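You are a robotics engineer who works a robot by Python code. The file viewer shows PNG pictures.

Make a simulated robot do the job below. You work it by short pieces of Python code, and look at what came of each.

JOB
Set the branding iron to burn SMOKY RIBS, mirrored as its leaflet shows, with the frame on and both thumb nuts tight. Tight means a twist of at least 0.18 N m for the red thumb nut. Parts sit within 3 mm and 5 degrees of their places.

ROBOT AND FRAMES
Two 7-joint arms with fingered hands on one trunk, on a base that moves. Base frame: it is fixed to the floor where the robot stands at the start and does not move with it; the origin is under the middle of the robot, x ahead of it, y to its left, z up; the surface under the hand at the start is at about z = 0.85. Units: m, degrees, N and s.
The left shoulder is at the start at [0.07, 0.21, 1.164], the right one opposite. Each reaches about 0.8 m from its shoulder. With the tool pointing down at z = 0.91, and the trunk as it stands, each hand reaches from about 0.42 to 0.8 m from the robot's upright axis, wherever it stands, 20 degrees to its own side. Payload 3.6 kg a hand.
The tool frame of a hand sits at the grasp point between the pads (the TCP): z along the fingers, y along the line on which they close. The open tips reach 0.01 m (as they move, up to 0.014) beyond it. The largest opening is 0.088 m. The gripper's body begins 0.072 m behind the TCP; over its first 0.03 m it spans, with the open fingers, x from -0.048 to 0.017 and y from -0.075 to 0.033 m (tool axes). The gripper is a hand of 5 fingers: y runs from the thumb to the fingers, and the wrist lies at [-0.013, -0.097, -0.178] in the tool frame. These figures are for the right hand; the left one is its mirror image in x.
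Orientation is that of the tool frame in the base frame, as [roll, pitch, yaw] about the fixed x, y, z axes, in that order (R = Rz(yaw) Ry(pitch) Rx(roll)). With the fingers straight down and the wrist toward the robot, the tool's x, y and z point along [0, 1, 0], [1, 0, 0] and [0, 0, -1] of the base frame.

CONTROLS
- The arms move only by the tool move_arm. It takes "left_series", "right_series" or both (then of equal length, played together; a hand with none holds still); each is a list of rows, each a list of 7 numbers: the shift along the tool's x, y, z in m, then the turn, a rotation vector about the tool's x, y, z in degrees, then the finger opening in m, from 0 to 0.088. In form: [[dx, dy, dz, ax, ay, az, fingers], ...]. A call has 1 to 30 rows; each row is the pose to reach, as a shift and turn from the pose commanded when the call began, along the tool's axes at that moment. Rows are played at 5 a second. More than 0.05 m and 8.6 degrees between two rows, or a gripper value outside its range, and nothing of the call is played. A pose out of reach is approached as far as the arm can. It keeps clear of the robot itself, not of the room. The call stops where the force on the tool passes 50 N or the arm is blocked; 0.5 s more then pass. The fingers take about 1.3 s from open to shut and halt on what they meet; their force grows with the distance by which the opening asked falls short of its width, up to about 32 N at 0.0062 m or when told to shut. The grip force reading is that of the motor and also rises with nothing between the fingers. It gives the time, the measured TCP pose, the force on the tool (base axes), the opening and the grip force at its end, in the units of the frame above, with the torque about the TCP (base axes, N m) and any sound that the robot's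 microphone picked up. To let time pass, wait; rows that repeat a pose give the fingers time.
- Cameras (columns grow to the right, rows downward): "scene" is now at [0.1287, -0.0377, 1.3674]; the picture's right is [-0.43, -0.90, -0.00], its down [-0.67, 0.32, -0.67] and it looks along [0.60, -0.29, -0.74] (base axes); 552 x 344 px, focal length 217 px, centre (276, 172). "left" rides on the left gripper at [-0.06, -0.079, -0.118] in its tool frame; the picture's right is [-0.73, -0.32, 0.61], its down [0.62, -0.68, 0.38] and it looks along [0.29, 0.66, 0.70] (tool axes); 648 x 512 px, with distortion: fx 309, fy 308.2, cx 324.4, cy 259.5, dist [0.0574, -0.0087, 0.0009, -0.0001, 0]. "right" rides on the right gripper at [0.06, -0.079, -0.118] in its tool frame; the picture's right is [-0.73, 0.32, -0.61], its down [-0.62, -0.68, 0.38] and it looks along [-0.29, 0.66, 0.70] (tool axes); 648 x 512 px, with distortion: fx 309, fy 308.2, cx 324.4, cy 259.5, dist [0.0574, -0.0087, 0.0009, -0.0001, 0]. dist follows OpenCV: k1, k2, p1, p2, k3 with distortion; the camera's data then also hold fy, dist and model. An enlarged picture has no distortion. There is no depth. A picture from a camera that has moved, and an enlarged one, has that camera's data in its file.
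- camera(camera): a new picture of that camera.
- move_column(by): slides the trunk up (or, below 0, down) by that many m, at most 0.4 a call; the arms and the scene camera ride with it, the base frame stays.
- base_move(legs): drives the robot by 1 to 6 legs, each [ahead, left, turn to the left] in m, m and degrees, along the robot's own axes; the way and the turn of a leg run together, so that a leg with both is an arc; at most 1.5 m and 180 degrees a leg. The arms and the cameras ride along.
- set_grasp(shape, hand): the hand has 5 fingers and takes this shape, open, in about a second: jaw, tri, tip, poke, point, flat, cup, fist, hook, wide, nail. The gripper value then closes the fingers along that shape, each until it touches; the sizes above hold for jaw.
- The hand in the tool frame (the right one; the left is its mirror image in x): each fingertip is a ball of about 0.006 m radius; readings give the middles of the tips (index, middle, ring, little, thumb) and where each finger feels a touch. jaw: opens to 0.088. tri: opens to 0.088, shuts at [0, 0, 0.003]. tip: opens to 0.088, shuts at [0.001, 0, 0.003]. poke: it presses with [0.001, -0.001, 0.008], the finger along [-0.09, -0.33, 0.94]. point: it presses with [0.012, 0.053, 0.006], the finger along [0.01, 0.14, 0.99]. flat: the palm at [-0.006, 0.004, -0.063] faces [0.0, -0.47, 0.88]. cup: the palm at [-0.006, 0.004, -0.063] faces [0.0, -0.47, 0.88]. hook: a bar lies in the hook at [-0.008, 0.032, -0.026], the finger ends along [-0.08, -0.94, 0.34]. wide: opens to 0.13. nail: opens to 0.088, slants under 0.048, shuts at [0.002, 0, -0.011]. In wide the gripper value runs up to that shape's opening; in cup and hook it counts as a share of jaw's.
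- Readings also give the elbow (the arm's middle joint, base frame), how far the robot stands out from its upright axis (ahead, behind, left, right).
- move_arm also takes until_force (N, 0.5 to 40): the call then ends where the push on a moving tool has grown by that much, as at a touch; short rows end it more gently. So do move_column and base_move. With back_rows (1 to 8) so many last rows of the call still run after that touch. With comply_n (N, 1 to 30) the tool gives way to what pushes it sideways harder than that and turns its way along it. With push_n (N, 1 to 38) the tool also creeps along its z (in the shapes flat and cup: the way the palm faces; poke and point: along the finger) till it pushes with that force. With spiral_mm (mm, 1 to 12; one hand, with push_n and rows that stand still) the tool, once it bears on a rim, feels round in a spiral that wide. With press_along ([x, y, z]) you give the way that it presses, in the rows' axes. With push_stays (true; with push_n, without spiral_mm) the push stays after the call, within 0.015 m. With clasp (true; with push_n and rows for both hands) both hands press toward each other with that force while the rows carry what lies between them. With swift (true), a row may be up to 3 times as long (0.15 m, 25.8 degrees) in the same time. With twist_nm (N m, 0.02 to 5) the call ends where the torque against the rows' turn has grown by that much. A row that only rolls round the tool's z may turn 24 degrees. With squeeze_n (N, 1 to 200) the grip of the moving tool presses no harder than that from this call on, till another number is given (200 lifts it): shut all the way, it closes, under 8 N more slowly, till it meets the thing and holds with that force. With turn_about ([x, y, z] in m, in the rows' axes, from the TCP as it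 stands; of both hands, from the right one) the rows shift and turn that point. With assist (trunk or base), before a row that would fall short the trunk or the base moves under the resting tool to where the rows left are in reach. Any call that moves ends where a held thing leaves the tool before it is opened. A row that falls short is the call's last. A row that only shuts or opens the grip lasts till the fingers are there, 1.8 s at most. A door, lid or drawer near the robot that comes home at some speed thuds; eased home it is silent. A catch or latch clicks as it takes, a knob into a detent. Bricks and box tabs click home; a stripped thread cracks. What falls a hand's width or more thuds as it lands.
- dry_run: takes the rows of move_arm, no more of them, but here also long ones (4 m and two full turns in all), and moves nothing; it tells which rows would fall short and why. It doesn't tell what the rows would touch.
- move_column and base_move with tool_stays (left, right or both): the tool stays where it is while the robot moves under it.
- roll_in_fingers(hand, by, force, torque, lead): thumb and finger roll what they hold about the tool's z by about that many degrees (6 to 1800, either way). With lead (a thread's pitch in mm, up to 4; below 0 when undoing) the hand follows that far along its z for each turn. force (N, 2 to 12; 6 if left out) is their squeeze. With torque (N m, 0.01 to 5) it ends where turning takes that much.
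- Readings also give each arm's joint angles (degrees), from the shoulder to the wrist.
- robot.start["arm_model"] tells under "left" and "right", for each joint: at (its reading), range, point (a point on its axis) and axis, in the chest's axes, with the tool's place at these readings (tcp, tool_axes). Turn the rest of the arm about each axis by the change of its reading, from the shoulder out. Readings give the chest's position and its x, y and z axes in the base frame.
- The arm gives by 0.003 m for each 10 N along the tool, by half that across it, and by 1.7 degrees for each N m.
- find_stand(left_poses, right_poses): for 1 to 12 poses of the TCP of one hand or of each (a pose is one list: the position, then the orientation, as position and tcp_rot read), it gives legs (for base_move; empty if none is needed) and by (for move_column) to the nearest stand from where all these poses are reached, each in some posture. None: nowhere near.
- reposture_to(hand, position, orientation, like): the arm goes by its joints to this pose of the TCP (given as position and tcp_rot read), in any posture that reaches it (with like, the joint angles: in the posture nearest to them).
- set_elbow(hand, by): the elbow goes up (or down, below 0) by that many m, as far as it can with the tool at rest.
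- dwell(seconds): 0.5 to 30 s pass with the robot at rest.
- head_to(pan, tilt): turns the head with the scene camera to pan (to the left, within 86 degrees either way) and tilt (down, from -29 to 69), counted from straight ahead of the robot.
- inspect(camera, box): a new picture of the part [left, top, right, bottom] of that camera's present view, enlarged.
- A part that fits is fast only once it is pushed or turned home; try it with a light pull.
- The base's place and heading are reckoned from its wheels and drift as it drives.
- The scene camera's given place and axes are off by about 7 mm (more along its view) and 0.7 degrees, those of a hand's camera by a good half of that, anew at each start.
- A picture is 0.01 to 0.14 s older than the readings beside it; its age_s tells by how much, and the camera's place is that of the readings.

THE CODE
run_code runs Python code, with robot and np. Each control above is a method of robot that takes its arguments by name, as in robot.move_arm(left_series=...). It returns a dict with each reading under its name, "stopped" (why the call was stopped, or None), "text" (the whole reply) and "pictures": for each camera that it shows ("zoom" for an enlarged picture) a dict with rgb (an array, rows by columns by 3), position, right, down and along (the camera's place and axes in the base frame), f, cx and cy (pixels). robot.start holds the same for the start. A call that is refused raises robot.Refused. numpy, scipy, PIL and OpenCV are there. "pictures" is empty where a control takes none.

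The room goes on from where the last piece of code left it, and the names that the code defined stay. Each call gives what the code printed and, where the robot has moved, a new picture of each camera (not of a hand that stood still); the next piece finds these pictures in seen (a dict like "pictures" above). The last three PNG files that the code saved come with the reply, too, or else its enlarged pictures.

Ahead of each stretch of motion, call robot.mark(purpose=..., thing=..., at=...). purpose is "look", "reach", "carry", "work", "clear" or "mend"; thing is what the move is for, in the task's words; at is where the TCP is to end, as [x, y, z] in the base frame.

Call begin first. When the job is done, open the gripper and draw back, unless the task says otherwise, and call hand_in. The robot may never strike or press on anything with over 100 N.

Request:
begin()

```text
The code runs in /workdir/runs/start0.
time_s: 0.0
left_position: [0.4726, 0.0027, 1.1008]
left_tcp_rot: [-179.8, 0.0, 90.1]
left_ft_force: [0.4, -0.1, 0.0]
left_moment: [0.0, 0.01, 0.01]
left_width: 0.0876
left_finger_force: 0.1
left_shape: jaw
left_fingertips: [[-0.0052, 0.0491, 0.0022], [0.0086, 0.05, 0.0029], [0.0226, 0.0509, 0.0001], [0.036, 0.0472, -0.0162], [0.0007, -0.0502, 0.0019]]
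left_joint angles: [120.3, 23.1, -100.0, 112.9, 79.3, -80.9, 91.3]
left_elbow: [0.327, 0.3057, 1.3074]
right_position: [0.368, -0.3827, 1.1241]
right_tcp_rot: [-179.8, -0.1, 89.9]
right_ft_force: [0.6, -0.2, 0.2]
right_moment: [0.0, 0.0, -0.01]
right_width: 0.0876
right_finger_force: 0.0
right_shape: jaw
right_fingertips: [[0.0053, 0.0494, 0.0016], [-0.009, 0.0502, 0.0035], [-0.023, 0.0494, 0.0004], [-0.0365, 0.0479, -0.0157], [-0.0006, -0.0495, 0.0005]]
right_joint angles: [38.2, 126.6, -26.4, 130.6, 107.7, -49.8, 24.9]
right_elbow: [-0.0176, -0.4625, 1.3164]
trunk travel left (down, up): [-0.7, 0.24]
robot x, y, heading: [-0.0016, 0.003, 0.0]
stands out: [0.538, 0.267, 0.363, 0.54]
chest position: [0.0021, -0.0021, 1.1634]
chest axes: [[1.0, 0.0, -0.0018], [0.0, 1.0, 0.0012], [0.0018, -0.0012, 1.0]]
head pan, tilt: [-25.3, 48.0]
at 0 s; pictures: scene, right, left
```

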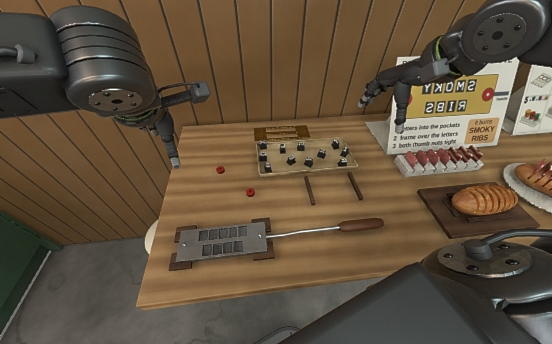

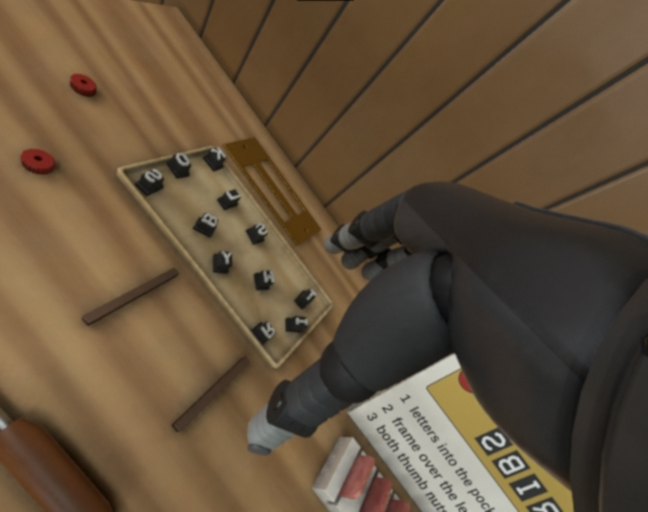

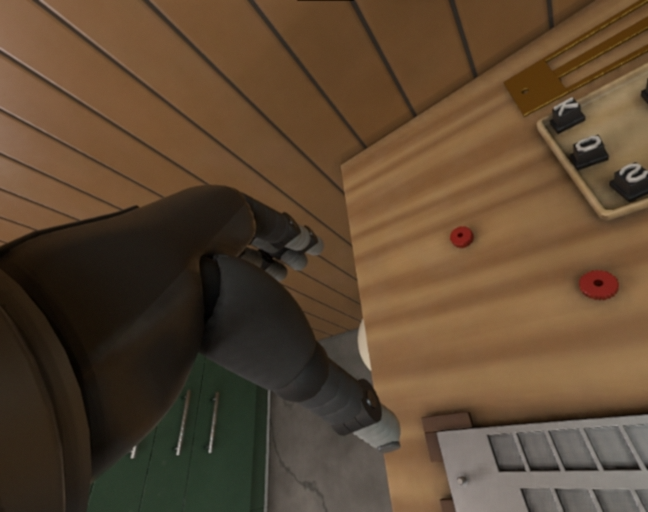

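```python
import numpy as np, json
from PIL import Image
print(robot.start.keys())
print(robot.start['arm_model'])
for k,v in robot.start['pictures'].items():
    print(k,{a:b for a,b in v.items() if a!='rgb'})
r=robot.inspect(camera='scene',box=[385,50,525,155])
print(r['text'])
r=robot.inspect(camera='scene',box=[240,115,370,210])
r=robot.inspect(camera='scene',box=[160,195,290,285])
```

```text
dict_keys(['stopped', 'text', 'time_s', 'left_position', 'left_tcp_rot', 'left_ft_force', 'left_moment', 'left_width', 'left_finger_force', 'left_shape', 'left_fingertips', 'left_joint angles', 'left_elbow', 'right_position', 'right_tcp_rot', 'right_ft_force', 'right_moment', 'right_width', 'right_finger_force', 'right_shape', 'right_fingertips', 'right_joint angles', 'right_elbow', 'trunk travel left (down, up)', 'robot x, y, heading', 'stands out', 'chest position', 'chest axes', 'head pan, tilt', 'pictures', 'arm_model'])
{'left': {'at': [120.31, 23.09, -100.04, 112.92, 79.27, -80.85, 91.32], 'range': [[-66.0, 170.0], [-23.0, 147.0], [-147.0, 147.0], [2.0, 144.0], [-164.0, 164.0], [-81.0, 81.0], [-172.0, 172.0]], 'point': [[0.0679, 0.1437, 0.0001], [0.0679, 0.2117, 0.0], [0.1409, 0.2478, 0.0428], [0.3235, 0.3058, 0.1441], [0.3569, 0.2141, 0.1442], [0.3726, 0.0186, 0.1167], [0.4058, 0.0185, 0.0729]], 'axis': [[0.0, -1.0, 0.0012], [-0.5063, 0.001, 0.8624], [-0.7933, -0.3928, -0.4652], [0.4395, 0.1594, -0.884], [-0.0792, 0.9872, 0.1386], [-0.7972, 0.0207, -0.6033], [-0.6034, 0.0007, 0.7974]], 'slides': [False, False, False, False, False, False, False], 'tcp': [0.4699, 0.0058, -0.0609], 'tool_axes': [[-0.0014, 1.0, -0.002], [1.0, 0.0014, 0.002], [0.002, -0.0019, -1.0]]}, 'right': {'at': [38.15, 126.64, -26.36, 130.65, 107.68, -49.77, 24.92], 'range': [[-66.0, 170.0], [-23.0, 147.0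], [-147.0, 147.0], [2.0, 144.0], [-164.0, 164.0], [-81.0, 81.0], [-172.0, 172.0]], 'point': [[0.0679, -0.141, 0.0004], [0.0679, -0.2089, 0.0005], [0.0339, -0.2827, 0.0437], [-0.0186, -0.4626, 0.1526], [0.0786, -0.4554, 0.1592], [0.2651, -0.3917, 0.1399], [0.2983, -0.3918, 0.0961]], 'axis': [[0.0, -1.0, 0.0012], [-0.7853, -0.0007, -0.6191], [-0.3695, -0.8018, 0.4696], [-0.0965, 0.5358, 0.8388], [0.9419, 0.3215, -0.097], [0.3358, -0.9066, 0.2557], [0.604, -0.0011, -0.797]], 'slides': [False, False, False, False, False, False, False], 'tcp': [0.3625, -0.3793, -0.0376], 'tool_axes': [[0.0, 1.0, -0.0014], [1.0, 0.0, 0.0027], [0.0027, -0.0014, -1.0]]}}
scene {'position': array([ 0.1287, -0.0377,  1.3674]), 'right': array([-4.281e-01, -9.037e-01, -3.000e-04]), 'down': array([-0.6725,  0.3188, -0.6679]), 'along': array([ 0.6037, -0.2857, -0.7443]), 'f': 216.9, 'cx': 276.0, 'cy': 172.0, 'age_s': 0.03}
right {'position': array([ 0.2865, -0.3214,  1.2431]), 'right': array([ 0.3233, -0.7269,  0.6059]), 'down': array([-0.6814, -0.6231, -0.3839]), 'along': array([ 0.6566, -0.2887, -0.6968]), 'f': 309.0, 'cx': 324.4, 'cy': 259.5, 'fy': 308.2, 'dist': array([ 0.0574, -0.0087,  0.0009, -0.0001,  0.    ]), 'model': 'radial', 'age_s': 0.018}
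left {'position': array([ 0.3947, -0.0569,  1.2195]), 'right': array([-0.3228, -0.7267, -0.6064]), 'down': array([-0.6829,  0.6225, -0.3823]), 'along': array([ 0.6553,  0.2907, -0.6972]), 'f': 309.0, 'cx': 324.4, 'cy': 259.5, 'fy': 308.2, 'dist': array([ 0.0574, -0.0087,  0.0009, -0.0001,  0.    ]), 'model': 'radial', 'age_s': 0.042}
3.28 times; it has an f, cx and cy of its own
at 0 s; pictures: 002_zoom.png, 003_zoom.png, 004_zoom.png
```

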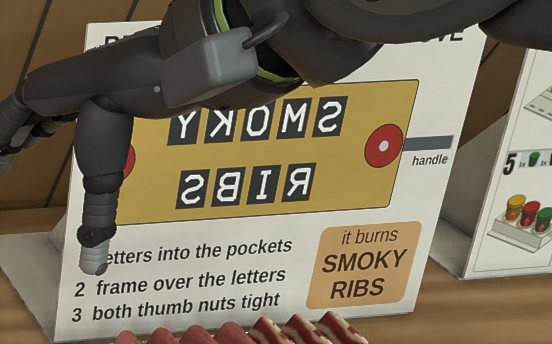

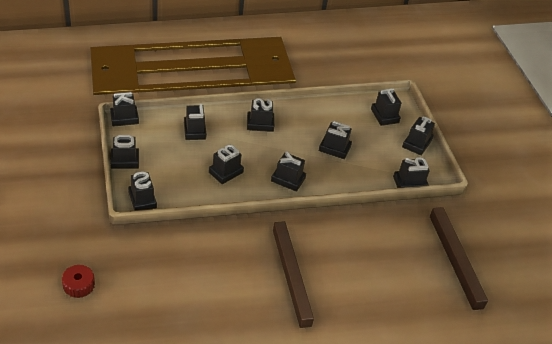

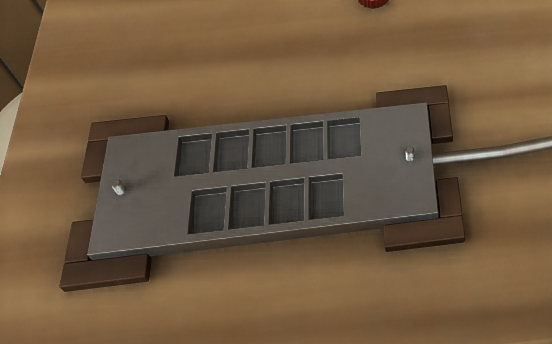

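```python
import cv2, os
from scipy.spatial.transform import Rotation as Rot
np.set_printoptions(precision=4,suppress=True)
P0=robot.start['pictures']
def ray(p,u,v):
    fx=p['f']; fy=p.get('fy',fx)
    if 'dist' in p and p.get('dist') is not None:
        K=np.array([[fx,0,p['cx']],[0,fy,p['cy']],[0,0,1.]])
        x,y=cv2.undistortPoints(np.array([[[u,v]]],float),K,np.array(p['dist'],float))[0,0]
    else:
        x=(u-p['cx'])/fx; y=(v-p['cy'])/fy
    d=np.array(p['along'])+x*np.array(p['right'])+y*np.array(p['down'])
    return np.array(p['position']),d/np.linalg.norm(d)
def onz(p,u,v,z):
    o,d=ray(p,u,v); return o+d*(z-o[2])/d[2]
def proj(p,X):
    X=np.atleast_2d(X)-np.array(p['position'])
    c=np.stack([X@p['right'],X@p['down'],X@p['along']],1)
    x=c[:,0]/c[:,2]; y=c[:,1]/c[:,2]
    fx=p['f']; fy=p.get('fy',fx)
    if 'dist' in p and p.get('dist') is not None:
        k1,k2,p1,p2,k3=p['dist']; r2=x*x+y*y; s=1+k1*r2+k2*r2*r2+k3*r2**3
        x,y=x*s+2*p1*x*y+p2*(r2+2*x*x), y*s+p1*(r2+2*y*y)+2*p2*x*y
    return np.stack([fx*x+p['cx'],fy*y+p['cy']],1)
def tri(obs):
    A=np.zeros((3,3));b=np.zeros(3);rs=[]
    for p,u,v in obs:
        o,d=ray(p,u,v); M=np.eye(3)-np.outer(d,d);A+=M;b+=M@o;rs.append((o,M))
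    X=np.linalg.solve(A,b)
    return X,[float(np.linalg.norm(M@(X-o))) for o,M in rs]
Z={}
def zoom(name,cam,box,save=True):
    r=robot.inspect(camera=cam,box=box); p=r['pictures']['zoom']; Z[name]=p
    if save: Image.fromarray(p['rgb']).save(name+'.png')
    return p
def ortho(p,x0,x1,y0,y1,z,s=4000):
    # top view: up=+x, left=+y
    H=int(round((x1-x0)*s));W=int(round((y1-y0)*s))
    xs=x1-(np.arange(H)+.5)/s; ys=y1-(np.arange(W)+.5)/s
    X,Y=np.meshgrid(xs,ys,indexing='ij')
    uv=proj(p,np.stack([X.ravel(),Y.ravel(),np.full(X.size,z)],1)).astype(np.float32)
    return cv2.remap(p['rgb'],uv[:,0].reshape(H,W),uv[:,1].reshape(H,W),cv2.INTER_CUBIC)
zoom('a_r1','right',[110,130,260,270])
zoom('a_r2','right',[200,220,350,370])
zoom('a_l1','left',[490,40,648,230])
print({a:b for a,b in Z['a_r1'].items() if a!='rgb'},Z['a_r1']['rgb'].shape)
```

```text
{'position': array([ 0.2865, -0.3214,  1.2431]), 'right': array([ 0.3233, -0.7269,  0.6059]), 'down': array([-0.6814, -0.6231, -0.3839]), 'along': array([ 0.6566, -0.2887, -0.6968]), 'f': 1141.6, 'cx': 828.2, 'cy': 474.4, 'age_s': 0.018} (513, 648, 3)
at 0 s; pictures: a_r1.png, a_r2.png, a_l1.png
```

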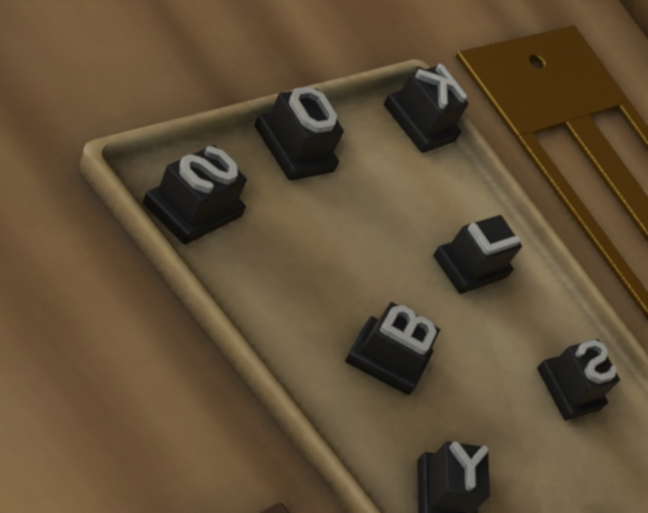

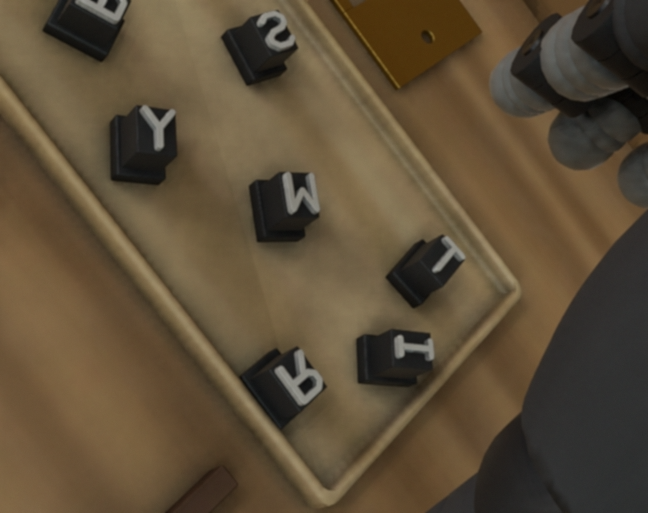

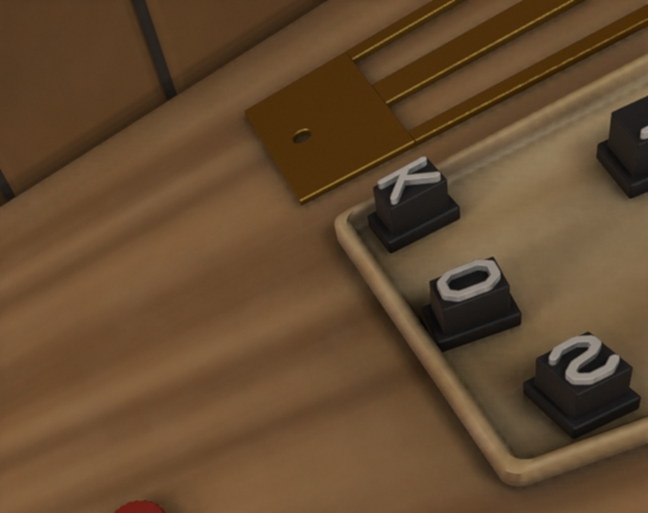

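```python
zoom('a_s1','scene',[248,120,328,180])
zoom('a_s2','scene',[290,130,370,185])
zoom('a_l2','left',[410,380,648,512])
for n in ['a_s1','a_s2','a_l2']: print(n,Z[n]['f'],Z[n]['rgb'].shape)
for nm,u,v in [('nut1',220,170),('nut2',250,191),('ironTL',184,231),('ironTR',262,220),('ironBL',178,262),('ironBR',268,252),('trayTL',258,143),('trayBR',358,168),('frameTL',255,128),('frameBR',311,137)]:
    print(nm,onz(P0['scene'],u,v,0.85))
```

```text
a_s1 1243.7 (344, 552, 3)
a_s2 1356.7 (344, 552, 3)
a_l2 891.8 (513, 648, 3)
nut1 [ 0.6337 -0.0765  0.85  ]
nut2 [ 0.5129 -0.134   0.85  ]
ironTL [0.4653 0.0653 0.85  ]
ironTR [ 0.4085 -0.1287  0.85  ]
ironBL [0.3912 0.0914 0.85  ]
ironBR [ 0.3227 -0.1081  0.85  ]
trayTL [ 0.7047 -0.2378  0.85  ]
trayBR [ 0.4497 -0.4852  0.85  ]
frameTL [ 0.793  -0.2611  0.85  ]
frameBR [ 0.6514 -0.4303  0.85  ]
at 0 s; pictures: a_s1.png, a_s2.png, a_l2.png
```

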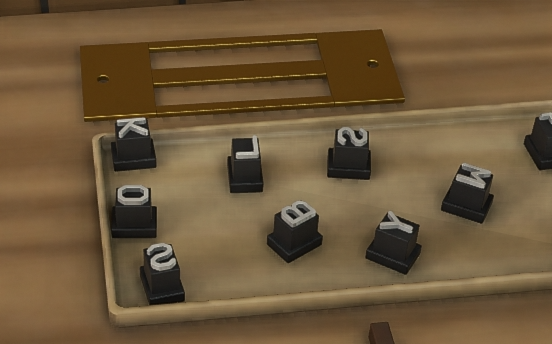

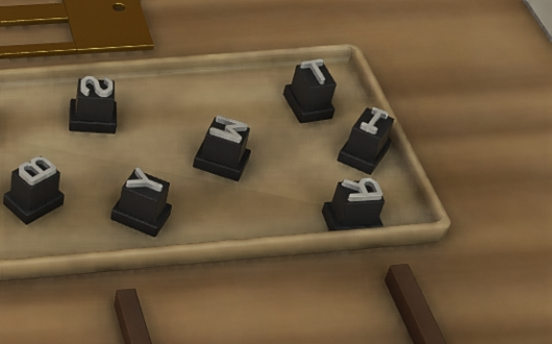

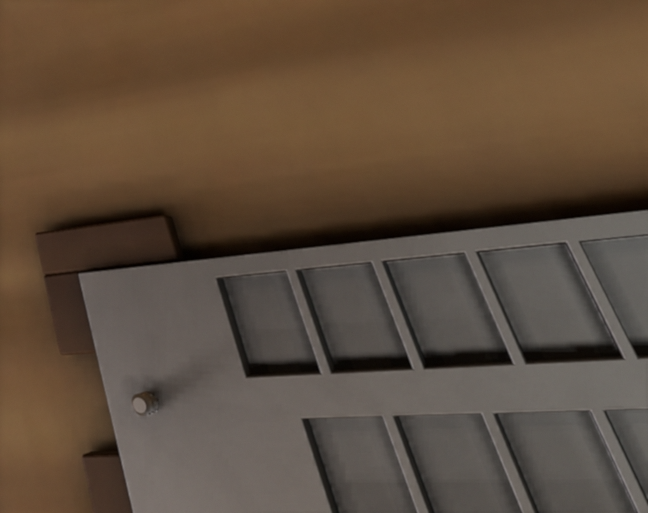

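```python
print('frame hole L',tri([(Z['a_s1'],103,78),(Z['a_r1'],537,61),(Z['a_l1'],301,135)]))
print('frame hole R',tri([(Z['a_s1'],373,63),(Z['a_r2'],428,37)]))
print('frame c',tri([(Z['a_s1'],84,119),(Z['a_r1'],458,53),(Z['a_l1'],302,200)]))
print('frame c2',tri([(Z['a_s1'],80,45),(Z['a_r1'],575,26),(Z['a_l1'],246,115)]))
print('O top',tri([(Z['a_s1'],133,194),(Z['a_r1'],312,109),(Z['a_l1'],469,280)]))
print('S top',tri([(Z['a_s1'],160,257),(Z['a_r1'],208,171),(Z['a_l1'],584,359)]))
print('nut1',tri([(P0['scene'],220,169),(P0['right'],84,82),(P0['left'],461,235)]))
print('nut2',tri([(P0['scene'],250.5,190),(P0['right'],38,158),(P0['left'],598.5,283)]))
a=ortho(P0['scene'],0.25,0.85,-0.6,0.15,0.85,1400)
Image.fromarray(a).save('o1.png')
a=ortho(P0['right'],0.25,0.85,-0.6,0.15,0.85,1400)
Image.fromarray(a).save('o2.png')
a=ortho(P0['left'],0.25,0.85,-0.6,0.15,0.85,1400)
Image.fromarray(a).save('o3.png')
```

```text
frame hole L (array([ 0.7264, -0.2542,  0.8666]), [0.007693914154208252, 0.004460343436052865, 0.0037285431159936365])
frame hole R (array([ 0.688 , -0.4274,  0.849 ]), [0.003967656590309977, 0.003967656590309708])
frame c (array([ 0.6961, -0.2296,  0.8653]), [0.007850509456977963, 0.004467453257758225, 0.004061131677558174])
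frame c2 (array([ 0.7647, -0.2537,  0.8656]), [0.00848331363570023, 0.0038876139943844236, 0.00474252196706291])
O top (array([ 0.5937, -0.2193,  0.8924]), [0.007311511066697859, 0.004986798838655709, 0.0029089798806160245])
S top (array([ 0.5449, -0.2144,  0.8909]), [0.00756855066088612, 0.005473165253646597, 0.002961438592546125])
nut1 (array([ 0.6068, -0.081 ,  0.8729]), [0.008249015339562687, 0.00560115415908019, 0.004317318131631634])
nut2 (array([ 0.4866, -0.1345,  0.8764]), [0.00834611886630877, 0.007130037769495103, 0.0015193060717136567])
at 0 s; pictures: o1.png, o2.png, o3.png
```

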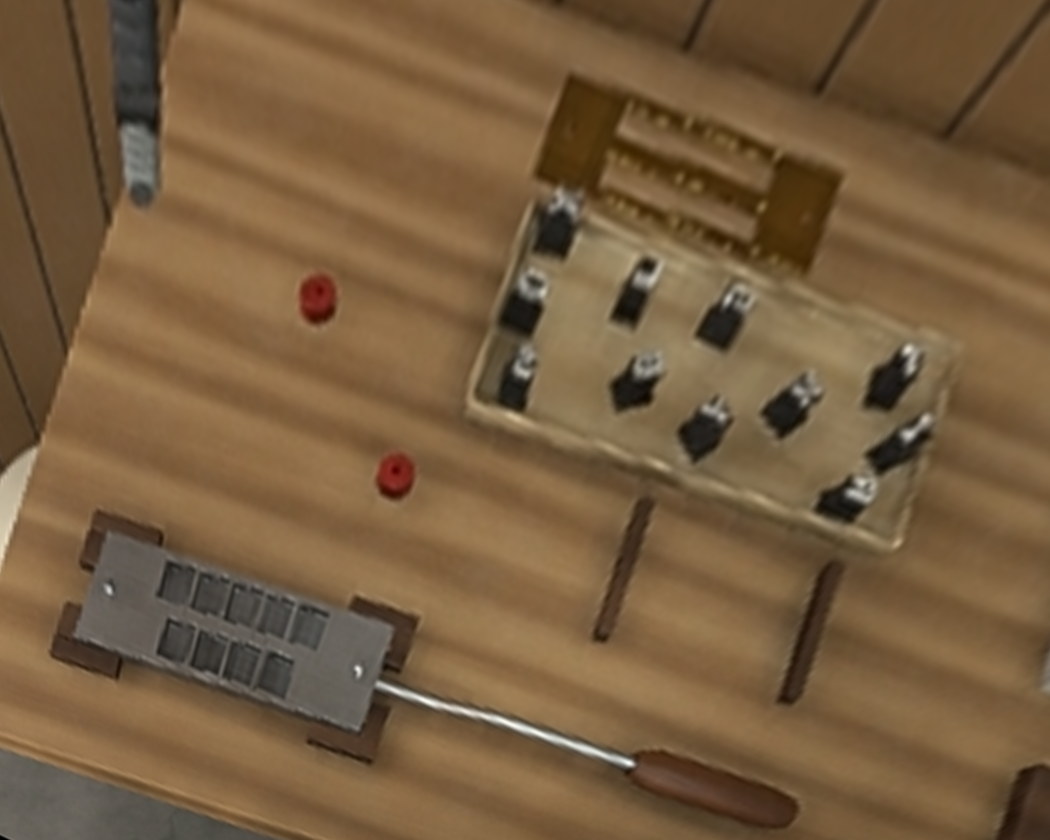

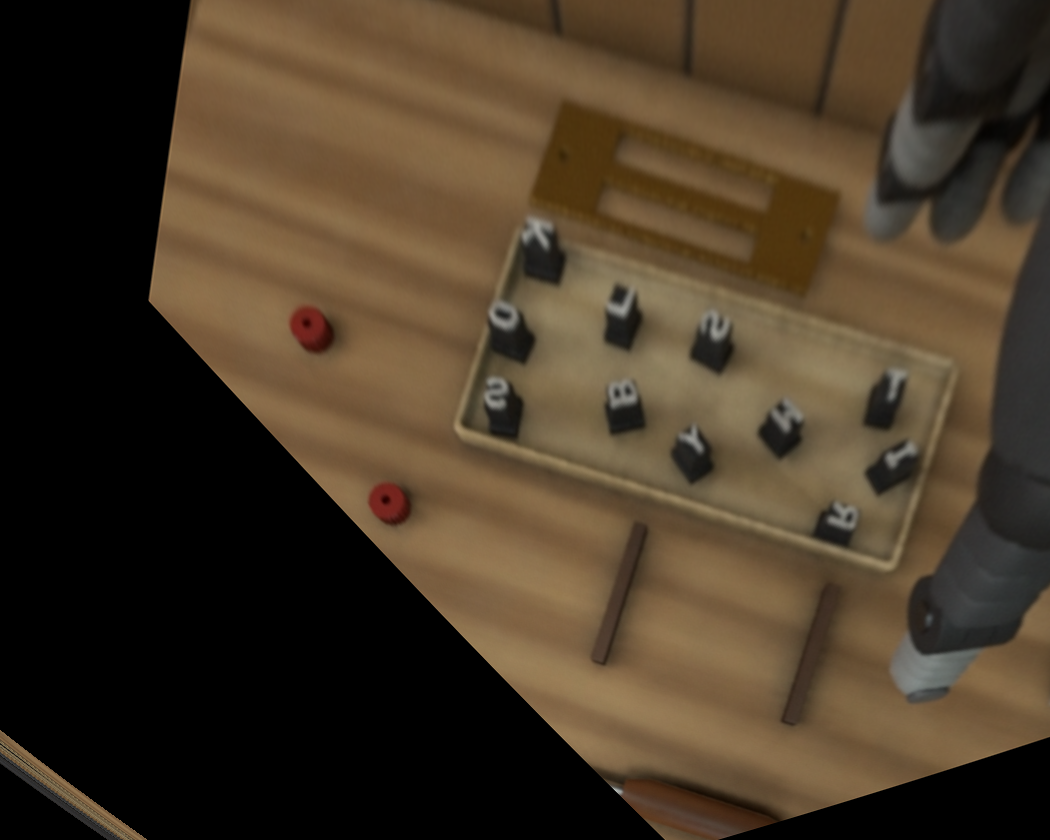

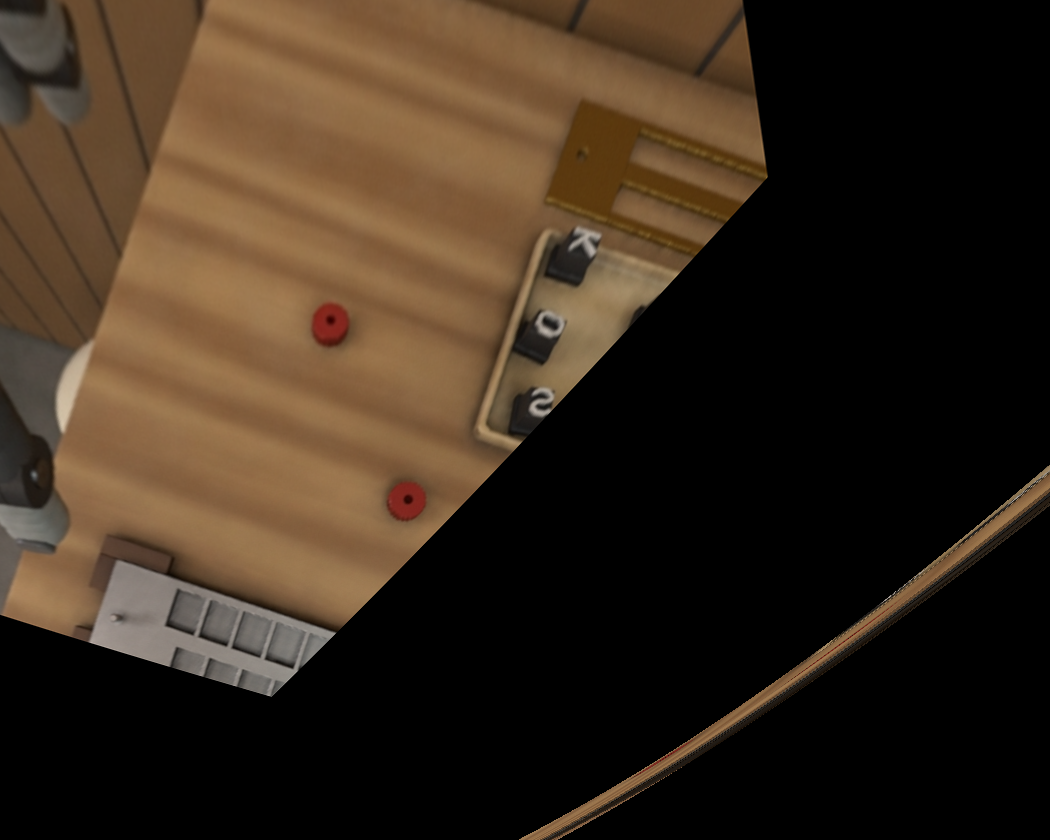

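```python
def mosaic(ps,x0,x1,y0,y1,z,s):
    H=int(round((x1-x0)*s));W=int(round((y1-y0)*s))
    xs=x1-(np.arange(H)+.5)/s; ys=y1-(np.arange(W)+.5)/s
    X,Y=np.meshgrid(xs,ys,indexing='ij')
    out=np.zeros((H,W,3),np.uint8)
    for p in ps:
        uv=proj(p,np.stack([X.ravel(),Y.ravel(),np.full(X.size,z)],1)).astype(np.float32)
        u=uv[:,0].reshape(H,W);v=uv[:,1].reshape(H,W)
        m=(u>1)&(v>1)&(u<p['rgb'].shape[1]-2)&(v<p['rgb'].shape[0]-2)
        im=cv2.remap(p['rgb'],u,v,cv2.INTER_CUBIC); out[m]=im[m]
    return out
zoom('a_r3','right',[215,130,345,260],False)
a=mosaic([P0['right'],Z['a_r3'],Z['a_r1'],Z['a_r2']],0.44,0.76,-0.53,-0.17,0.878,3000)
Image.fromarray(a).save('o1.png')
zoom('a_s3','scene',[440,85,505,120])
zoom('a_s4','scene',[410,60,480,120])
```

```text
at 0 s; pictures: o1.png, a_s3.png, a_s4.png
```

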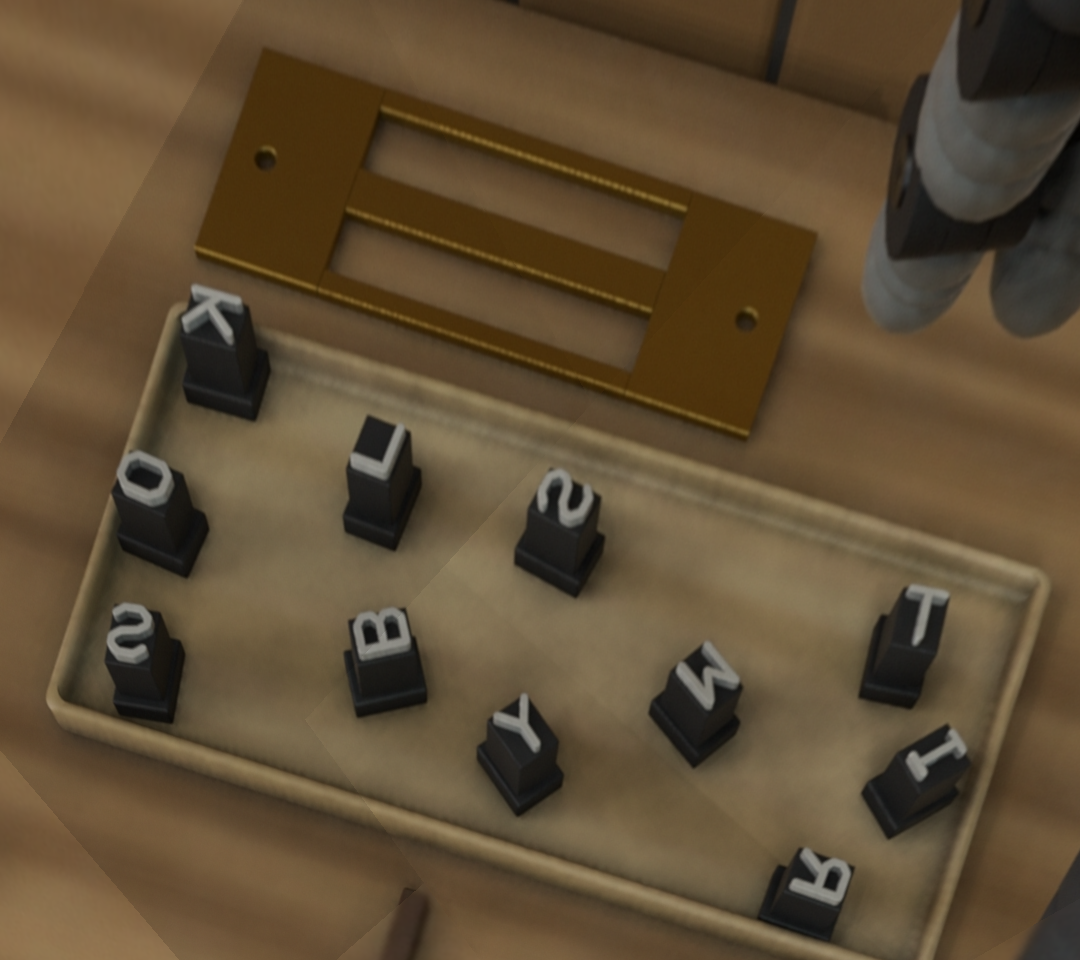

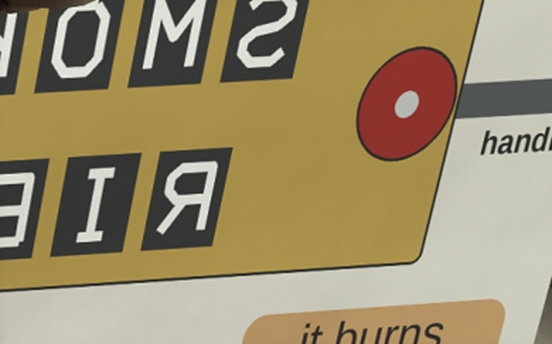

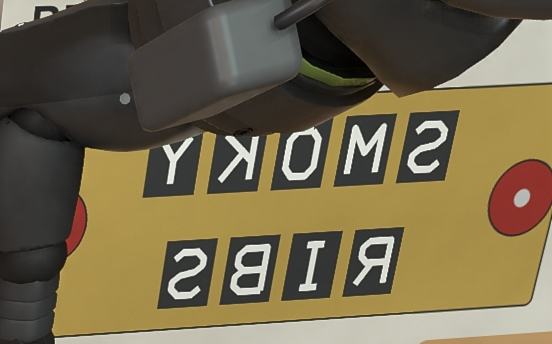

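```python
from scipy.optimize import least_squares
AM=robot.start['arm_model']
def fk(side,q):
    m=AM[side]; R=np.eye(3); t=np.zeros(3); pts=[]
    for i in range(7):
        a=np.array(m['axis'][i]);a/=np.linalg.norm(a);p=np.array(m['point'][i])
        pts.append(R@p+t)
        Ri=Rot.from_rotvec(a*np.radians(q[i]-m['at'][i])).as_matrix()
        t=t+R@(p-Ri@p); R=R@Ri
    return R@np.array(m['tcp'])+t, R@np.array(m['tool_axes']).T, pts
def Rh(h):  # tool down, tool y at heading h
    c,s=np.cos(np.radians(h)),np.sin(np.radians(h))
    return np.array([[-s,c,0],[c,s,0],[0,0,-1.]]).T
def rpy(R): return Rot.from_matrix(R).as_euler('xyz',degrees=True)
def Rof(e): return Rot.from_euler('xyz',e,degrees=True).as_matrix()
def ik(side,pos,R,chest,q0):
    m=AM[side]; rg=np.array(m['range']); mid=rg.mean(1); half=(rg[:,1]-rg[:,0])/2
    def f(q):
        p,Rr,_=fk(side,q)
        return np.r_[(p-(np.array(pos)-chest))*1000,Rot.from_matrix(Rr@R.T).as_rotvec()*200,0.5*((q-mid)/half)**4]
    s=least_squares(f,np.clip(q0,rg[:,0]+1,rg[:,1]-1),bounds=(rg[:,0],rg[:,1]),max_nfev=60)
    e=np.linalg.norm(s.fun[:6]); q=s.x
    return q,e,np.min(np.minimum(q-rg[:,0],rg[:,1]-q))
tests={'Y':((0.525,-0.345),35),'K':((0.665,-0.24),79),'O':((0.605,-0.22),72),'M':((0.54,-0.405),-45),'S1':((0.555,-0.213),-10),'S2':((0.60,-0.36),60),'B':((0.555,-0.30),11),'B2':((0.555,-0.30),-79),'I':((0.515,-0.48),-54),'R':((0.47,-0.445),-17),'R2':((0.47,-0.445),73),
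'pY':((0.43,0.03),-17),'pS':((0.40,-0.065),-17),'pM':((0.41,-0.04),73),'pS2':((0.39,0.03),-17),'pB':((0.385,0.005),73),'pR':((0.37,-0.04),73),'pR2':((0.37,-0.04),163),'frame':((0.715,-0.335),-17),'nutL':((0.425,0.07),0),'nutR':((0.375,-0.10),0)}
import time
for dz in [0,0.08]:
    print('dz',dz)
    for k,(xy,h) in tests.items():
        q,e,mg=ik('right',[xy[0],xy[1],0.872],Rh(h),np.array([0,0,1.1634+dz]),np.array([50,60,-40,100,90,-40,20.]))
        print(k,h,np.round(q),round(e,1),round(mg))
```

```text
dz 0
Y 35 [ 49.  70. -60.  94.  88. -47. -19.] 0.0 34
K 79 [ 78.  17. -80.  11. 119. -77. -93.] 10.4 4
O 72 [ 73.  41. -82.  62. 113. -61. -62.] 0.0 20
M -45 [  81.   66. -100.   99.   45.  -70.   92.] 0.0 11
S1 -10 [ 78.  51. -95. 106.  41. -66.  78.] 0.0 15
S2 60 [ 72.  51. -80.  53. 119. -63. -70.] 0.0 18
B 11 [ 58.  64. -70. 100.  57. -51.  31.] 0.0 30
B2 -79 [ 108.   30. -141.   88.   80.  -75.  137.] 0.0 6
I -54 [  85.   73. -105.   96.   47.  -68.   92.] 0.0 13
R -17 [ 43.  86. -62. 109.  49. -48.  57.] 0.0 33
R2 73 [ 73.  74. -90.  71. 130. -69. -90.] 0.0 12
pY -17 [ 111.   -5. -130.  111.   65.  -70.  141.] 0.0 11
pS -17 [ 113.    9. -137.  130.   53.  -72.  147.] 0.0 9
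pM 73 [ 68.  46. -87. 119.  70. -50.   1.] 0.0 25
pS2 -17 [ 113.   -8. -130.  118.   66.  -71.  149.] 0.0 10
pB 73 [ 67.  38. -87. 122.  61. -53.  12.] 0.0 22
pR 73 [ 63.  48. -85. 128.  63. -53.   8.] 0.0 16
pR2 163 [  94.   22. -117.   97.  131.  -70. -106.] 0.0 11
frame -17 [ 75.  33. -82.  46.  59. -50.  39.] 0.0 31
nutL 0 [ 105.   -3. -125.  110.   56.  -69.  126.] 0.0 12
nutR 0 [ 107.   29. -136.  140.   34.  -74.  128.] 0.0 4
dz 0.08
Y 35 [ 39.  64. -57.  86.  86. -40. -25.] 0.0 41
K 79 [ 70.  17. -74.  11. 114. -69. -97.] 24.5 9
O 72 [ 63.  35. -75.  51. 110. -59. -71.] 0.0 22
M -45 [ 59.  61. -83.  91.  34. -66.  92.] 0.0 15
S1 -10 [ 68.  47. -96.  98.  32. -60.  82.] 0.0 21
S2 60 [ 62.  42. -70.  39. 115. -63. -80.] 0.0 18
B 11 [ 45.  58. -63.  92.  49. -44.  29.] 0.0 37
B2 -79 [  93.   30. -134.   80.   71.  -74.  139.] 0.0 7
I -54 [ 52.  67. -76.  88.  36. -65.  92.] 0.0 16
R -17 [ 30.  79. -59. 102.  38. -41.  63.] 0.0 40
R2 73 [ 54.  67. -76.  61. 128. -66. -97.] 0.0 15
pY -17 [  95.   -5. -133.  103.   53.  -73.  142.] 0.0 8
pS -17 [  97.    9. -139.  121.   41.  -76.  148.] 0.0 5
pM 73 [ 48.  42. -76. 111.  61. -50.  -9.] 0.0 31
pS2 -17 [-11. -23. -34. 110. -50. -81.  37.] 1.8 0
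pB 73 [ 50.  36. -82. 114.  52. -51.   3.] 0.0 30
pR 73 [ 47.  45. -79. 119.  54. -49.  -1.] 0.0 25
pR2 163 [  83.   20. -116.   89.  124.  -68. -109.] 0.0 13
frame -17 [ 65.  23. -65.  28.  49. -42.  29.] 0.0 26
nutL 0 [  88.   -1. -125.  103.   42.  -73.  124.] 0.0 8
nutR 0 [  83.   34. -129.  131.   19.  -79.  119.] 0.0 2
at 0 s; pictures: none, as the robot has not moved
```

```python
import numpy as np
def mk(side):
    m=AM[side]
    ax=np.array(m['axis'],float);ax/=np.linalg.norm(ax,axis=1)[:,None]
    Ks=[np.array([[0,-a[2],a[1]],[a[2],0,-a[0]],[-a[1],a[0],0]]) for a in ax]
    return dict(ax=ax,K=Ks,K2=[k@k for k in Ks],pt=np.array(m['point']),at=np.array(m['at']),tcp=np.array(m['tcp']),T=Rot.from_matrix(np.array(m['tool_axes']).T).as_matrix(),rg=np.array(m['range']))
MM={s:mk(s) for s in ['left','right']}
def fkj(side,q):
    m=MM[side];R=np.eye(3);t=np.zeros(3);P=np.zeros((7,3));A=np.zeros((7,3));th=np.radians(q-m['at'])
    for i in range(7):
        p=m['pt'][i];P[i]=R@p+t;A[i]=R@m['ax'][i]
        Ri=np.eye(3)+np.sin(th[i])*m['K'][i]+(1-np.cos(th[i]))*m['K2'][i]
        t=t+R@(p-Ri@p);R=R@Ri
    x=R@m['tcp']+t
    J=np.vstack([np.cross(A,x-P).T,A.T])*np.pi/180
    return x,R@m['T'],J,P
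def ik2(side,pos,R,q0,it=25):
    m=MM[side];rg=m['rg'];q=np.array(q0,float)
    for k in range(it):
        x,Rr,J,_=fkj(side,q)
        E=R@Rr.T; w=0.5*np.array([E[2,1]-E[1,2],E[0,2]-E[2,0],E[1,0]-E[0,1]])
        if np.trace(E)<1.5: w=Rot.from_matrix(E).as_rotvec()
        e=np.r_[(pos-x)*1000,w*200];Jw=J*np.array([1000]*3+[200]*3)[:,None]
        lo=np.maximum(0,45-(q-rg[:,0]))/45;hi=np.maximum(0,45-(rg[:,1]-q))/45
        r=(hi**2-lo**2)*1.5; Jr=np.diag((2*hi+2*lo)/45*1.5)
        H=Jw.T@Jw+Jr@Jr+0.0006*np.eye(7)
        dq=np.linalg.solve(H,Jw.T@e-Jr@r)
        n=np.abs(dq).max()
        if n>20:dq*=20/n
        q=np.clip(q+dq,rg[:,0],rg[:,1])
        if n<0.2:break
    x,Rr,J,_=fkj(side,q)
    err=np.linalg.norm(pos-x)*1000+np.linalg.norm(Rot.from_matrix(R@Rr.T).as_rotvec())*200
    mg=np.minimum(q-rg[:,0],rg[:,1]-q); mg[3]=min(mg[3],q[3]-20)
    return q,err,mg.min()
tests={'Y':((0.525,-0.345),35),'K':((0.665,-0.24),-11),'K2':((0.665,-0.24),79),'O':((0.605,-0.22),72),'M':((0.54,-0.405),-45),'S1':((0.555,-0.213),-10),'S2':((0.60,-0.36),60),'B':((0.555,-0.30),11),'I':((0.515,-0.48),-54),'R':((0.47,-0.445),-17),
'pY':((0.43,0.03),-17),'pS':((0.40,-0.065),-17),'pM':((0.41,-0.04),73),'pS2':((0.39,0.03),-17),'pI':((0.375,-0.02),-17),'pB':((0.385,0.005),73),'pR':((0.37,-0.04),73),'frame':((0.715,-0.335),-17)}
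qs={k:ik2('right',np.array([xy[0],xy[1],0.872-1.1634]),Rh(h),[60,50,-70,100,70,-50,20.-h],60)[0] for k,(xy,h) in tests.items()}
def evalbase(bx,by,yaw,dz,verbose=False):
    Rb=Rot.from_euler('z',yaw,degrees=True).as_matrix();out={}
    for k,(xy,h) in tests.items():
        p=Rb.T@(np.array([xy[0]-bx,xy[1]-by,0.872-1.1634-dz]))
        q,e,mg=ik2('right',p,Rh(h-yaw),qs[k]);out[k]=mg-3*e
        if verbose:print(k,np.round(q),round(e,1),round(mg))
    return out
t=time.time();res=[]
for a in [0,-0.05]:
  for l in [0,0.07,0.14,0.21]:
    for yaw in [-17,0,15]:
      for dz in [-0.04,0.03]:
        bx=a*0.956+l*0.292;by=-a*0.292+l*0.956
        o=evalbase(bx,by,yaw,dz);k2=o.pop('K2');km=min(o,key=o.get)
        res.append((round(o[km],1),km,round(k2),round(np.mean(list(o.values())),1),a,l,yaw,dz))
res.sort(reverse=True)
for r in res[:20]:print(r)
print(time.time()-t)
```

```text
(np.float64(11.0), 'pS', -54, np.float64(21.3), 0, 0, 0, -0.04)
(np.float64(7.4), 'pI', -98, np.float64(23.2), 0, 0, 0, 0.03)
(np.float64(4.3), 'pS', -106, np.float64(19.7), -0.05, 0, 15, -0.04)
(np.float64(2.2), 'pS', -87, np.float64(22.4), 0, 0.07, 0, 0.03)
(np.float64(1.7), 'pS', -110, np.float64(23.1), -0.05, 0, 15, 0.03)
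(np.float64(0.9), 'pS', -46, np.float64(19.2), 0, 0.07, 0, -0.04)
(np.float64(-3.2), 'pS', 14, np.float64(17.6), 0, 0, 15, -0.04)
(np.float64(-24.4), 'pS', 16, np.float64(19.5), 0, 0, 15, 0.03)
(np.float64(-81.4), 'pI', -109, np.float64(8.9), 0, 0.14, 0, 0.03)
(np.float64(-89.5), 'frame', -208, np.float64(9.2), -0.05, 0.07, 0, -0.04)
(np.float64(-91.6), 'pI', -118, np.float64(10.6), -0.05, 0.07, 15, 0.03)
(np.float64(-108.0), 'frame', -219, np.float64(13.0), -0.05, 0, 0, -0.04)
(np.float64(-111.4), 'pI', -76, np.float64(7.8), -0.05, 0.07, 15, -0.04)
(np.float64(-137.8), 'S2', -133, np.float64(-7.0), 0, 0.21, 0, 0.03)
(np.float64(-138.0), 'frame', -236, np.float64(7.7), 0, 0.07, -17, -0.04)
(np.float64(-138.9), 'pS2', -132, np.float64(-4.2), -0.05, 0.14, 15, 0.03)
(np.float64(-149.0), 'S2', -227, np.float64(0.2), -0.05, 0.14, 0, -0.04)
(np.float64(-159.7), 'frame', -242, np.float64(1.7), 0, 0.14, -17, -0.04)
(np.float64(-163.3), 'pS', 11, np.float64(-0.5), 0, 0.07, 15, 0.03)
(np.float64(-173.4), 'frame', -262, np.float64(7.7), 0, 0, -17, -0.04)
5.398987054824829
at 0 s; pictures: none, as the robot has not moved
```

```python
from scipy.spatial.transform import Slerp
from scipy.interpolate import PchipInterpolator
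ST=dict(robot.start)
LOG=[]
def upd(r):
    for k,v in r.items():
        if k not in('pictures','text'): ST[k]=v
    return r
def pose(side='right'): return np.array(ST[side+'_position'],float),Rof(ST[side+'_tcp_rot'])
def show(r,side='right'):
    print('t',r.get('time_s'),'stopped',r.get('stopped'),'|',{k[len(side)+1:]:v for k,v in r.items() if k.startswith(side+'_') and k not in(side+'_elbow',)})
zoom('b_f0','right',[230,200,420,470],False)
robot.mark(purpose='reach',thing='letter R',at=[0.47,-0.445,0.88])
r=upd(robot.set_grasp(shape='tip',hand='right'))
print(r['text'])
```

```text
time_s: 0.9
left_position: [0.4726, 0.0026, 1.1004]
left_tcp_rot: [-179.7, -0.1, 90.1]
left_ft_force: [-0.2, 0.4, 0.5]
left_moment: [0.0, 0.04, -0.01]
left_width: 0.0876
left_finger_force: 0.1
left_shape: jaw
left_fingertips: [[-0.0052, 0.0491, 0.0022], [0.0086, 0.05, 0.0029], [0.0226, 0.0509, 0.0001], [0.036, 0.0472, -0.0162], [0.0007, -0.0502, 0.0019]]
left_joint angles: [120.3, 23.0, -100.1, 112.9, 79.3, -80.9, 91.3]
left_elbow: [0.327, 0.3057, 1.3074]
right_position: [0.3685, -0.3827, 1.1243]
right_tcp_rot: [-179.8, -0.1, 89.9]
right_ft_force: [0.0, -0.5, 0.5]
right_moment: [0.01, 0.01, 0.01]
right_width: 0.0879
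right_finger_force: 0.0
right_shape: tip
right_fingertips: [[-0.0003, 0.0477, 0.0011], [-0.0075, -0.0028, -0.0346], [-0.0204, -0.0056, -0.0418], [-0.0309, -0.0068, -0.0457], [-0.0006, -0.0495, 0.0005]]
right_joint angles: [38.0, 126.6, -26.2, 130.5, 107.7, -49.9, 24.9]
right_elbow: [-0.0176, -0.4625, 1.3164]
trunk travel left (down, up): [-0.7, 0.24]
robot x, y, heading: [-0.0016, 0.003, 0.0]
stands out: [0.538, 0.267, 0.363, 0.541]
chest position: [0.0021, -0.0021, 1.1634]
chest axes: [[1.0, 0.0, -0.0018], [0.0, 1.0, 0.0012], [0.0018, -0.0012, 1.0]]
head pan, tilt: [-25.3, 48.0]
at 1 s; pictures: scene, 014_zoom.png
```

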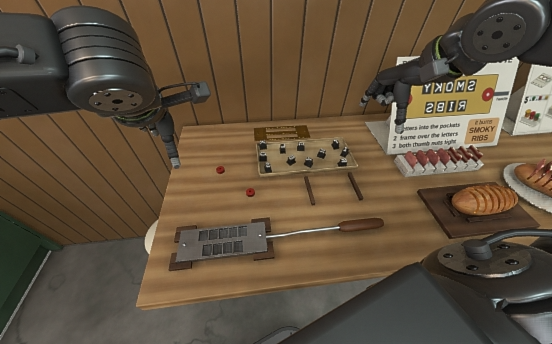

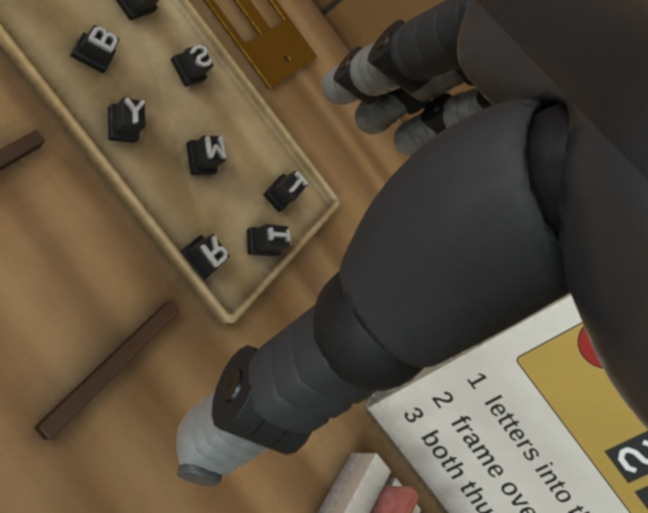

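```python
def Rhl(h,lean=0.,pitch=0.): return Rh(h)@Rot.from_euler('y',lean,degrees=True).as_matrix()@Rot.from_euler('x',pitch,degrees=True).as_matrix()
def hl_of(R):
    y=R[:,1];h=np.degrees(np.arctan2(y[1],y[0]))
    M=Rh(h).T@R
    e=Rot.from_matrix(M).as_euler('YXZ',degrees=True)
    return h,e[0]
WID={'right':0.088,'left':0.088}
def path_fn(side,keys,start=None):
    # keys: list of (t, x,y,z,h,lean,w); None keeps the value before
    p0,R0=start if start is not None else pose(side); h0,l0=hl_of(R0)
    if abs(l0)<1: l0=0.
    K=[[0,*p0,h0,l0,WID[side]]]
    for k in keys: K.append([K[-1][i] if k[i] is None else k[i] for i in range(7)])
    K=np.array(K,float);f=PchipInterpolator(K[:,0]/K[-1,0],K[:,1:])
    res=Rot.from_matrix(Rhl(h0,l0).T@R0).as_rotvec()
    def g(s):
        v=f(s);return v[:3],Rhl(v[3],v[4])@Rot.from_rotvec(res*(1-s)).as_matrix(),float(np.clip(v[5],0,0.088))
    return g,p0,R0
def make_rows(plans,vmax=0.042,amax=7.6,nmin=2,start=None,ramp=2.0):
    G={s:path_fn(s,k,start) for s,k in plans.items()}
    ss=np.linspace(0,1,201);c=np.zeros(200)
    for s,(g,p0,R0) in G.items():
        V=[g(x) for x in ss]
        cc=[max(np.linalg.norm(V[i+1][0]-V[i][0])/vmax,np.degrees(np.linalg.norm(Rot.from_matrix(V[i][1].T@V[i+1][1]).as_rotvec()))/amax,abs(V[i+1][2]-V[i][2])/0.014,1e-6) for i in range(200)]
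        c=np.maximum(c,cc)
    C=np.r_[0,np.cumsum(c)];L=C[-1]
    n=max(nmin,int(np.ceil(L+ramp)));
    if n>30 and L<29: n=30
    tt=(np.arange(n)+.5);rr=min(ramp,n/2,max(n-L,0.5));v=np.minimum(1,np.minimum(tt,n-tt)/rr);u=np.cumsum(v)/v.sum()*L
    sv=np.interp(u,C,ss);out={}
    for s,(g,p0,R0) in G.items():
        rows=[]
        for x in sv:
            p,R,w=g(x);rows.append([*map(float,R0.T@(p-p0)),*map(float,Rot.from_matrix(R0.T@R).as_rotvec(degrees=True)),w])
        out[s+'_series']=rows
    return out
def go(plans,vmax=0.042,amax=7.6,nmin=2,dry=False,quiet=False,**kw):
    if isinstance(plans,list): plans={'right':plans}
    rows=make_rows(plans,vmax,amax,nmin)
    if dry:
        r=robot.dry_run(**rows);print(len(list(rows.values())[0]),'rows:',r['text']);return r
    r=upd(robot.move_arm(**rows,**kw))
    for s in plans:
        WID[s]=rows[s+'_series'][-1][6]
        if not quiet: show(r,s)
    LOG.append(r['text'])
    return r
VIEWS={}
def snap(name,cam='right',boxes=None,save=True):
    r=robot.camera(camera=cam);p=dict(r['pictures'][cam]);upd(r)
    side='left' if cam=='left' else 'right'
    p['tcp'],p['R']=pose(side);p['tips']=np.array(ST[side+'_fingertips']);VIEWS[name]=p
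    return p
def zm(name,box,cam='right',save=True):
    p=dict(zoom(name,cam,[int(b) for b in box],save));side='left' if cam=='left' else 'right'
    p['tcp'],p['R']=pose(side);p['tips']=np.array(ST[side+'_fingertips']);VIEWS[name]=p
    return p
r=robot.camera(camera='right');print(r.keys())
p=snap('v0')
print(p['R'].T@(p['position']-p['tcp']),p['R'].T@p['right'],p['R'].T@p['down'],p['R'].T@p['along'])
plan={'right':[(1,0.53,-0.40,0.965,-45,0,0.04)],'left':[(1,0.46,0.27,1.02,-55,0,0.088)]}
go(plan,dry=True)
zm('v0a',[110,130,260,270],save=False);zm('v0b',[200,220,350,370],save=False);zm('v0c',[215,130,345,260],save=False)
zm('v0d',[10,60,150,190],save=False);zm('v0e',[220,370,330,470]);zm('v0f',[300,200,400,290])
Image.fromarray(p['rgb']).save('v0.png')
```

```text
dict_keys(['stopped', 'text', 'taken', 'pictures'])
[ 0.061  -0.0814 -0.1176] [-0.7249  0.3238 -0.608 ] [-0.6251 -0.6801  0.3831] [-0.2895  0.6578  0.6954]
10 rows: every row is in reach
left fingertips at the last pose, as now bent (base frame): [[0.485, 0.228, 1.019], [0.497, 0.236, 1.018], [0.508, 0.244, 1.021], [0.518, 0.253, 1.037], [0.432, 0.312, 1.02]]
right fingertips at the last pose, as now bent (base frame): [[0.562, -0.433, 0.965], [0.52, -0.402, 1.002], [0.508, -0.409, 1.008], [0.5, -0.415, 1.012], [0.492, -0.363, 0.965]]
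at 1 s; pictures: scene, v0e.png, v0f.png, v0.png
```

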